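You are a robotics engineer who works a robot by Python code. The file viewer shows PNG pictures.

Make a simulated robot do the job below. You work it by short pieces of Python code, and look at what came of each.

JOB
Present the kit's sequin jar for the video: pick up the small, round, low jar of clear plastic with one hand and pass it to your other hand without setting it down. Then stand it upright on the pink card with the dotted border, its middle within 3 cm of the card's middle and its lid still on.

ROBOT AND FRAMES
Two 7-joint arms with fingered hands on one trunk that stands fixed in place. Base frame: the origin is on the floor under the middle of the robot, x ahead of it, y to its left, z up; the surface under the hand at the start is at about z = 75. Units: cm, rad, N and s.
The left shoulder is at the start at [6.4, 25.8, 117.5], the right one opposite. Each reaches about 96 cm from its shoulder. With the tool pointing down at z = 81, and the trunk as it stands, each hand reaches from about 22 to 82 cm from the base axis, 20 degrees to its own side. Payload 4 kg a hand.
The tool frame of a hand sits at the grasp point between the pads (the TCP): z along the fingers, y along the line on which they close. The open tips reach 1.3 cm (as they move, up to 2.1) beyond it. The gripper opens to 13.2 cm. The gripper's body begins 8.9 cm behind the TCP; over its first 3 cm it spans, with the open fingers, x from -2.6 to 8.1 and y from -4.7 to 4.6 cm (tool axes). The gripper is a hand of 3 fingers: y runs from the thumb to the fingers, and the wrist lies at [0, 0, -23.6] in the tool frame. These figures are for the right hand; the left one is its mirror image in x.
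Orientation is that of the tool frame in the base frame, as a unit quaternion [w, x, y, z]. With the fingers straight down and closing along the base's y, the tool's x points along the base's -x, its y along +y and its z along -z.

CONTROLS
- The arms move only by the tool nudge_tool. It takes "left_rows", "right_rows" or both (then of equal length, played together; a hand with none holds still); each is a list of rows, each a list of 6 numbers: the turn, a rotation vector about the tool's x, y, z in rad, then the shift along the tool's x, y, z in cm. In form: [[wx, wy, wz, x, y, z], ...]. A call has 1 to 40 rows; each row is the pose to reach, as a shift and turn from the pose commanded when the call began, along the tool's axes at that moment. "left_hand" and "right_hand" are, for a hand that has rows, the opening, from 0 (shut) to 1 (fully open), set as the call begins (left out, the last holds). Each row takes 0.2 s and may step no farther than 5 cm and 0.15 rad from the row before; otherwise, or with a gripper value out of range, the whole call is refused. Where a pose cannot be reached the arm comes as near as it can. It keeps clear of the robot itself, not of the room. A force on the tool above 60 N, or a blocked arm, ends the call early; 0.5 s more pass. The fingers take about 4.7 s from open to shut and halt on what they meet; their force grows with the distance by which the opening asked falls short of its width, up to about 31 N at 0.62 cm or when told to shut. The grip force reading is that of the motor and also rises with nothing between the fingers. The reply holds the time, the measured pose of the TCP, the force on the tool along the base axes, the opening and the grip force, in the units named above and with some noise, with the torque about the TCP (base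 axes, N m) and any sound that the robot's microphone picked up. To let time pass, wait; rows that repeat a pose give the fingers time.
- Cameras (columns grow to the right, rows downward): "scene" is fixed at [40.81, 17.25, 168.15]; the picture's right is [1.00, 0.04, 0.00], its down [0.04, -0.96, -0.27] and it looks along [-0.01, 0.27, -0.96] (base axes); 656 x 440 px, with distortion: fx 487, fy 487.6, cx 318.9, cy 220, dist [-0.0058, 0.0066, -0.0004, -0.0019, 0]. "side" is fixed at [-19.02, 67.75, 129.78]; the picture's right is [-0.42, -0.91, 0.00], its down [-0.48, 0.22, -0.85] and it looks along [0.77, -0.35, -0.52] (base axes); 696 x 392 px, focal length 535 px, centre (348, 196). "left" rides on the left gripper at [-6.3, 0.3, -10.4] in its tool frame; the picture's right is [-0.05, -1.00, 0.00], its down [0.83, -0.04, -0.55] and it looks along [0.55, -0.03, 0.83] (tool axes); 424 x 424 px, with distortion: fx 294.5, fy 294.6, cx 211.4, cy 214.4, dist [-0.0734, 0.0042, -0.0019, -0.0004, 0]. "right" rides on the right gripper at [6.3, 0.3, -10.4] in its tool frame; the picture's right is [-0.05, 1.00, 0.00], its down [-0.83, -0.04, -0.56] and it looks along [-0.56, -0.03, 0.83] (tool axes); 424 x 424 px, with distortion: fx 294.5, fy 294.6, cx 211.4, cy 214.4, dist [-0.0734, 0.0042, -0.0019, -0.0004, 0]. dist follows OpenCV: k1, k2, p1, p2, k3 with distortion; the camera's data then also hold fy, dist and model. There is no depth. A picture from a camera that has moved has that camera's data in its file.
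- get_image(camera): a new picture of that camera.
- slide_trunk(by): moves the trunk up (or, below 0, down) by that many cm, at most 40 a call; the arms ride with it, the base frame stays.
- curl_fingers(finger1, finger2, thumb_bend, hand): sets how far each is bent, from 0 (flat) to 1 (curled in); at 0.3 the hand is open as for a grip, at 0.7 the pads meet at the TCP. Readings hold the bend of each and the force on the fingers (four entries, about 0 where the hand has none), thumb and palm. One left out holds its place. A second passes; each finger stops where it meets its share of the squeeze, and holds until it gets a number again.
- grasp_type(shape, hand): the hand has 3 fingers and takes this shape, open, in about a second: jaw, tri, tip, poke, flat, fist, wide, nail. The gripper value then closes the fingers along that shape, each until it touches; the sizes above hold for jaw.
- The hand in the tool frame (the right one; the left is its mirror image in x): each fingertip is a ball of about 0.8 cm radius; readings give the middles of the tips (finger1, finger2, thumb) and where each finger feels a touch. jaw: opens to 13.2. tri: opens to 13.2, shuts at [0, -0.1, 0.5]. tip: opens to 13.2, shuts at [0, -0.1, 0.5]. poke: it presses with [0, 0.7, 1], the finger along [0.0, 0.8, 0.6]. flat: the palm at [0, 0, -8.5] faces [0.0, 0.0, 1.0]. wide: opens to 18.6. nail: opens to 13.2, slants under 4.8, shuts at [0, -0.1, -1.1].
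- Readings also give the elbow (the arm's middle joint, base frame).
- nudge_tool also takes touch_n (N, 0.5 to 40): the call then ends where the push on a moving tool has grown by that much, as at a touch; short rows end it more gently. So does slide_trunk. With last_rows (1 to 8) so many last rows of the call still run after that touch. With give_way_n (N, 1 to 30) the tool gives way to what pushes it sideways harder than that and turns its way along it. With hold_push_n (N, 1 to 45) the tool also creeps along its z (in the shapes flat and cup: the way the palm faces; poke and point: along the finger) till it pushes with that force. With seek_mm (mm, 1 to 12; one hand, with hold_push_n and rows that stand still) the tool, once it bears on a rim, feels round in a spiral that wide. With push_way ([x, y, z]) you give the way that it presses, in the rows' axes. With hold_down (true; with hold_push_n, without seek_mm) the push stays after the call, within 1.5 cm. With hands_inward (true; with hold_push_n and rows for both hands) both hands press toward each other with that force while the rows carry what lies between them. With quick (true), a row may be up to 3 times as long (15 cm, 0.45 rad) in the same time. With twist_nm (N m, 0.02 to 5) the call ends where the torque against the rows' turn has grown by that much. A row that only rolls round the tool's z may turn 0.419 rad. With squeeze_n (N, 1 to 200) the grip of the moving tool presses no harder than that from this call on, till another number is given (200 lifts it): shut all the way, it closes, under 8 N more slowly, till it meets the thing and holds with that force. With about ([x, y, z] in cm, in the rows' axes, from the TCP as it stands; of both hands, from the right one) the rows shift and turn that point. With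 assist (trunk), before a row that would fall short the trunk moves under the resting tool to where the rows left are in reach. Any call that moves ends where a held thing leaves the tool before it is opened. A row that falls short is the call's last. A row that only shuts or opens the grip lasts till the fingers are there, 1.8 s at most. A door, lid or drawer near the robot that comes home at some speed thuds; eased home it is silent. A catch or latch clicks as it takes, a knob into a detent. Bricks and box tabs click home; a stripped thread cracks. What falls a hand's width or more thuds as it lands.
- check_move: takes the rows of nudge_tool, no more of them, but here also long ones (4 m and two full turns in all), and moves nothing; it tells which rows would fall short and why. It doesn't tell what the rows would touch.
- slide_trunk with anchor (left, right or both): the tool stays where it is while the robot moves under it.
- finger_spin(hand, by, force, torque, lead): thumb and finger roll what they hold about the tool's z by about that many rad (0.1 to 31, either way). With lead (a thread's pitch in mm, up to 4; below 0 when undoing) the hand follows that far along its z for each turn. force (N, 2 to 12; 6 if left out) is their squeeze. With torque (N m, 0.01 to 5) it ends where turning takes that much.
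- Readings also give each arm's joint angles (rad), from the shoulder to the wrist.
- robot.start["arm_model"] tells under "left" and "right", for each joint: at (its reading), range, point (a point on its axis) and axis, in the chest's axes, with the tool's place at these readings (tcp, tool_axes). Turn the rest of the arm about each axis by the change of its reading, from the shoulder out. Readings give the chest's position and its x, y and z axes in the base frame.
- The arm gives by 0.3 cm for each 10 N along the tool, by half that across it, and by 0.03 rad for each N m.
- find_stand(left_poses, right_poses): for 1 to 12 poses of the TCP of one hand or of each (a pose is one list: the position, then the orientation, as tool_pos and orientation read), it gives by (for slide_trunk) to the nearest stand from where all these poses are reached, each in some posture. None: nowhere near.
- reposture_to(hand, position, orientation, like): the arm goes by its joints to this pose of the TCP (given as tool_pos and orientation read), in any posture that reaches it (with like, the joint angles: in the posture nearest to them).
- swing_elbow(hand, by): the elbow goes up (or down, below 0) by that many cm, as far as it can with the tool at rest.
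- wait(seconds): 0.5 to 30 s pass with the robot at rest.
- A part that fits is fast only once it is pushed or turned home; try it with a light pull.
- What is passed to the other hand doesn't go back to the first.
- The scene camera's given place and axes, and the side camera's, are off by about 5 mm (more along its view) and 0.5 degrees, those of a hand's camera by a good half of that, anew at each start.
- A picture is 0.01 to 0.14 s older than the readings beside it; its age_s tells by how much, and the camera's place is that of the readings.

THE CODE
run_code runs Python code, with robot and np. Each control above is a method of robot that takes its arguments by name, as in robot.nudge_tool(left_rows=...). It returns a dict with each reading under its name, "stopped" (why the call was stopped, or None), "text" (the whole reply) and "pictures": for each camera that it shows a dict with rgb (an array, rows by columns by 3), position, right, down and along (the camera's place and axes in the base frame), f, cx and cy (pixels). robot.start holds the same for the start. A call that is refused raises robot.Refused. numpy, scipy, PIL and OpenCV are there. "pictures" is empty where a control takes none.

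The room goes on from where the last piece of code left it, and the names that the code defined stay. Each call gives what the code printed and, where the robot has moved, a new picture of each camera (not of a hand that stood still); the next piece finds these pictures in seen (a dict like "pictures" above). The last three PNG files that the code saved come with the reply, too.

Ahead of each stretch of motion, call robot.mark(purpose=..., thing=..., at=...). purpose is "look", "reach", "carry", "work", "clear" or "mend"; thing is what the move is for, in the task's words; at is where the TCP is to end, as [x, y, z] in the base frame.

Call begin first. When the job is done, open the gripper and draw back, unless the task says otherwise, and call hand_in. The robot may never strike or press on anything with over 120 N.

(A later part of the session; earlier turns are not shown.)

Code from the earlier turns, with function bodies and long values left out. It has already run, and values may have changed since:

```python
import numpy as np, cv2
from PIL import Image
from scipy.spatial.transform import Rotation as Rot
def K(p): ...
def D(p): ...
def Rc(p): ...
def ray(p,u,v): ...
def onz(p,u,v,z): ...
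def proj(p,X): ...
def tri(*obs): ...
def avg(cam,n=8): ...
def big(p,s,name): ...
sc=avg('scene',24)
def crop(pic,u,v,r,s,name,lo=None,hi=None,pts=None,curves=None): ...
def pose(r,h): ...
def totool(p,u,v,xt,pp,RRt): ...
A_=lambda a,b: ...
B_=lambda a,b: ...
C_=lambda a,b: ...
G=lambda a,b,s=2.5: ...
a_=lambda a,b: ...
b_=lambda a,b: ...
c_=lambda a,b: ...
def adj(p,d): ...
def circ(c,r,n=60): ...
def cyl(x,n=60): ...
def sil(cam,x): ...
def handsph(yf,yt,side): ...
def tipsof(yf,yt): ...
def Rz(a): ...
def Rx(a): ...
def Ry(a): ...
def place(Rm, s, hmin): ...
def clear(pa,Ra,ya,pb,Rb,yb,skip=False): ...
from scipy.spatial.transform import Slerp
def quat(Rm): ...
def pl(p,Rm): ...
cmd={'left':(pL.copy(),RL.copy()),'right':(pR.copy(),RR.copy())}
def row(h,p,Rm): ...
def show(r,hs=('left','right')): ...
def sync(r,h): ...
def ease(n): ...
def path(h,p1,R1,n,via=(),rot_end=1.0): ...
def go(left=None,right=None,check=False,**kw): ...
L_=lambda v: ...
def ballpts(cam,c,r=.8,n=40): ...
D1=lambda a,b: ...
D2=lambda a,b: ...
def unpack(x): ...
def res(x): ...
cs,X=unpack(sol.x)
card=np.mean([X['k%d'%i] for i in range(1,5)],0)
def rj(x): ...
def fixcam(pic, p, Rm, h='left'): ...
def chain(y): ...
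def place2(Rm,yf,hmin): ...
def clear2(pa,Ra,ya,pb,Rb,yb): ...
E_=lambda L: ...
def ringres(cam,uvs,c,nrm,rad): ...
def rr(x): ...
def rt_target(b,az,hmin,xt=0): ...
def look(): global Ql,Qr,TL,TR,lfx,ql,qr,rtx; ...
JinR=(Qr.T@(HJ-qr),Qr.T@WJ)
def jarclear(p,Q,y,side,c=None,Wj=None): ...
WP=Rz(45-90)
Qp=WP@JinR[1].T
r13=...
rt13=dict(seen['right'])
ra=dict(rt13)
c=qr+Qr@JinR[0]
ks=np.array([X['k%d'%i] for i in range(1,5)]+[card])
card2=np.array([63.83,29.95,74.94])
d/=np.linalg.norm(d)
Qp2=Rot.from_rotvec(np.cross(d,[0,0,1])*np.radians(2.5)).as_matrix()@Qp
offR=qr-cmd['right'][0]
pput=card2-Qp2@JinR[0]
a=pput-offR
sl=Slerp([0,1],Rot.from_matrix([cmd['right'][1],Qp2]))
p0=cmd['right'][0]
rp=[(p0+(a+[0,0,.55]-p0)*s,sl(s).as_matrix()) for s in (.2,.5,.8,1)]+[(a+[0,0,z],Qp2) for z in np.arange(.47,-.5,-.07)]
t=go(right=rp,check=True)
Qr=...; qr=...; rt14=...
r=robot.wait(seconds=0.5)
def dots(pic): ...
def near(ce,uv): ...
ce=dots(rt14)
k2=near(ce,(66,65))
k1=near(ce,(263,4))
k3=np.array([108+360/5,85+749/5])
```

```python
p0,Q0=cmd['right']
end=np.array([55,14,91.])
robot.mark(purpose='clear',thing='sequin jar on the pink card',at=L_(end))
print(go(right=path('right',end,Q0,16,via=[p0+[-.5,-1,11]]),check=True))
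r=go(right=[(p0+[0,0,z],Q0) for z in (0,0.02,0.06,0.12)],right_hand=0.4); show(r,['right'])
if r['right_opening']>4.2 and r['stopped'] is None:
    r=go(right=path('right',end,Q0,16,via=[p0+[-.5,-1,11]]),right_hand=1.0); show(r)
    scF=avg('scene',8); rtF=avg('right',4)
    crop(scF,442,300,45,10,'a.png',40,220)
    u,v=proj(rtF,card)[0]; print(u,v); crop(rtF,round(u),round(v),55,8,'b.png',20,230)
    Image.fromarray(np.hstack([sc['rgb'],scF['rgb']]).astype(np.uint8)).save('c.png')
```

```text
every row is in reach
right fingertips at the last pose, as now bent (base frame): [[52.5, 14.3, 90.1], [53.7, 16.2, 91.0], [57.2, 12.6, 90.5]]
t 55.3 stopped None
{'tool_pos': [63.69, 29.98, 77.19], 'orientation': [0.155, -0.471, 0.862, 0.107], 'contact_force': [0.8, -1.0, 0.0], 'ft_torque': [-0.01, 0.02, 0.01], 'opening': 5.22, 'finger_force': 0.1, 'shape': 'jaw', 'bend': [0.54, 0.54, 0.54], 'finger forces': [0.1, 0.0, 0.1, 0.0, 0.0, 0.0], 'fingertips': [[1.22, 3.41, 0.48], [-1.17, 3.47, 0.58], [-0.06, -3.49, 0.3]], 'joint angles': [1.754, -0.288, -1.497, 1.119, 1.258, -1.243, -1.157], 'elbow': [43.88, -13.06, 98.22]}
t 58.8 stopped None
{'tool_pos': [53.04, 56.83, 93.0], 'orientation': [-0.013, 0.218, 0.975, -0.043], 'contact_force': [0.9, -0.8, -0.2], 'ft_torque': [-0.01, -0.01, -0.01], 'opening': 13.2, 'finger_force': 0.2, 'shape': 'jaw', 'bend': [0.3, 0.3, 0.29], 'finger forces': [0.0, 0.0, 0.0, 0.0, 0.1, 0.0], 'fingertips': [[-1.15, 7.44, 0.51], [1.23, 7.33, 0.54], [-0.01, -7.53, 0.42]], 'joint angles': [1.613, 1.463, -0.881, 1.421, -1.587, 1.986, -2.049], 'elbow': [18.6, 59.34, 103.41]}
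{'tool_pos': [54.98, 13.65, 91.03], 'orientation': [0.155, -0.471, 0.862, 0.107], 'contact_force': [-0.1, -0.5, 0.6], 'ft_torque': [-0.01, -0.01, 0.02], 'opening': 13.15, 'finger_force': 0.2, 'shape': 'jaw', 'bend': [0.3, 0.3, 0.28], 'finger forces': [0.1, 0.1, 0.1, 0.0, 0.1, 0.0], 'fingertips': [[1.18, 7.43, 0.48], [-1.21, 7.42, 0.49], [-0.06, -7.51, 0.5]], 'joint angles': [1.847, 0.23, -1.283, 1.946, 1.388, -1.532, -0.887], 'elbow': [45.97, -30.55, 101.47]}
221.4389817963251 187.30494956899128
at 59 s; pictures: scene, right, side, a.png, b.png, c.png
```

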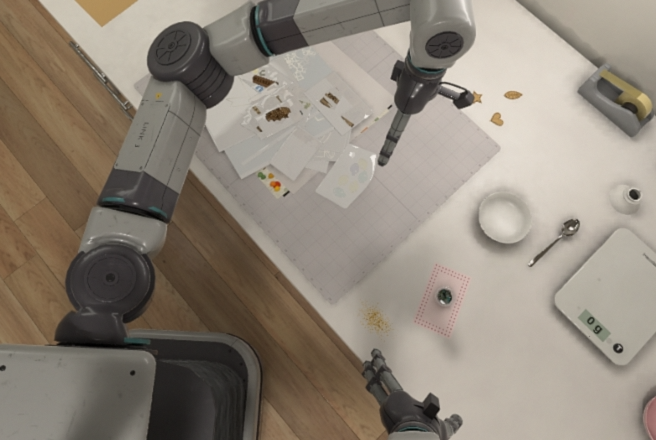

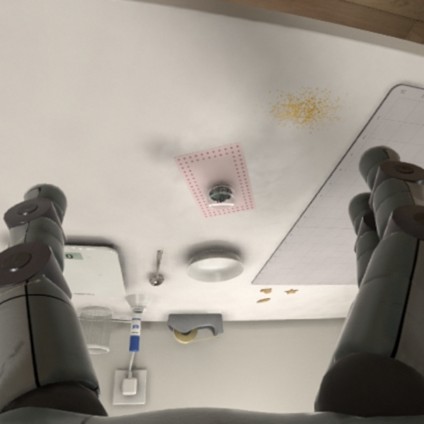

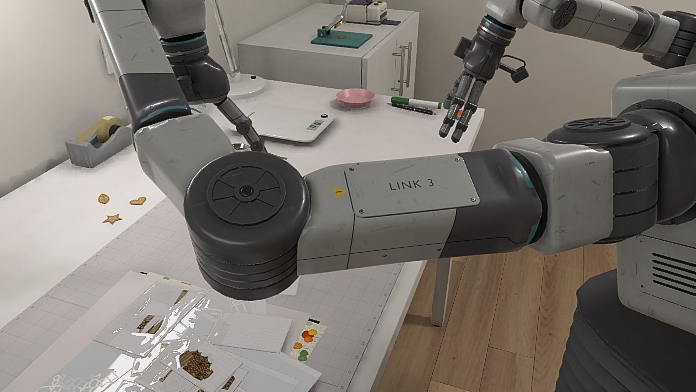

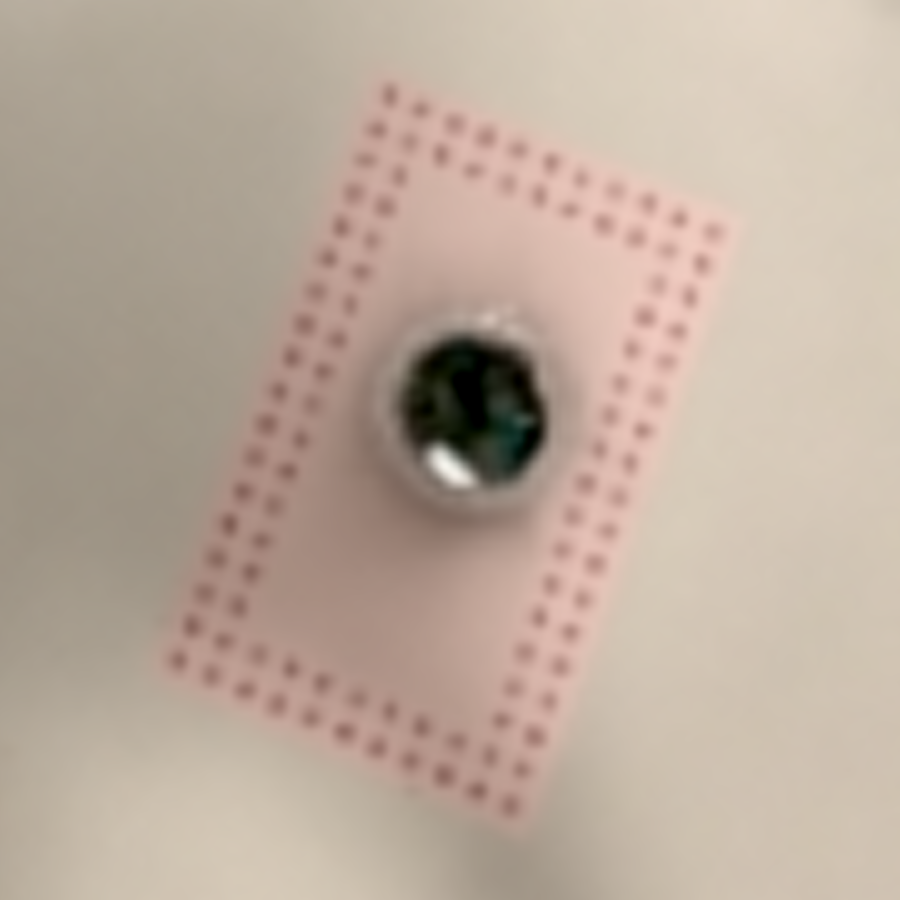

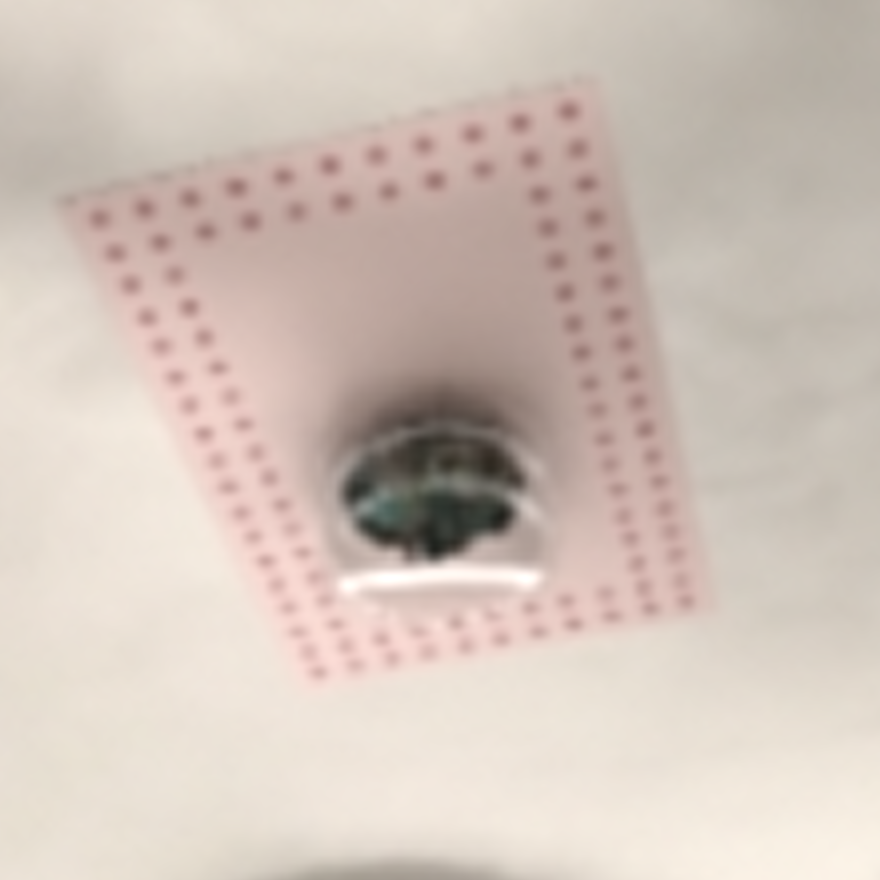

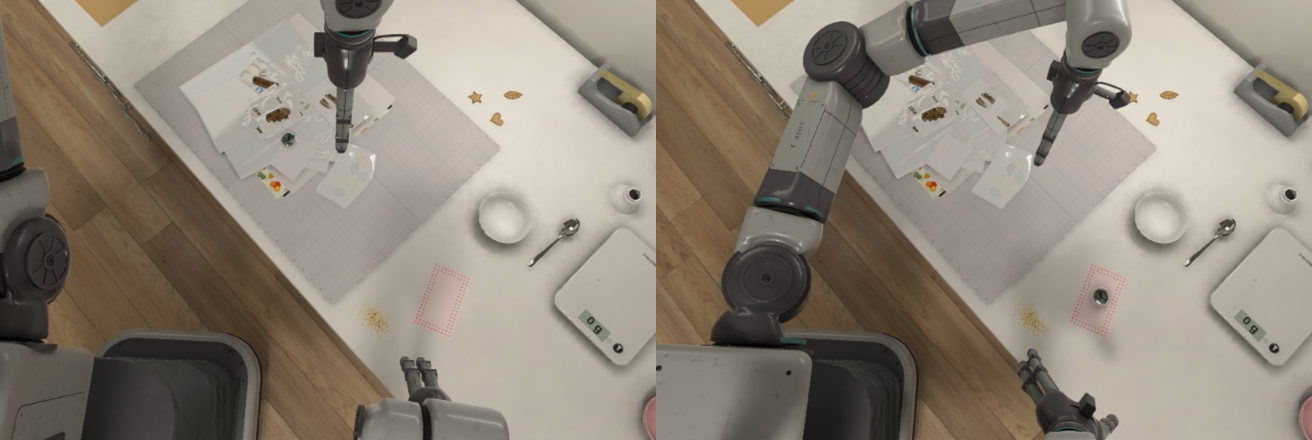

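```python
j=onz(cs['sc'],397+475/10,255+411/10,75.6); print(j,card,np.linalg.norm((j-card)[:2]))
```

```text
[64.08 30.21 75.6 ] [63.74 29.65 74.94] 0.6601253334851631
at 59 s; pictures: none, as the robot has not moved
```

Request:
hand_in()

```text
Handed in.
```

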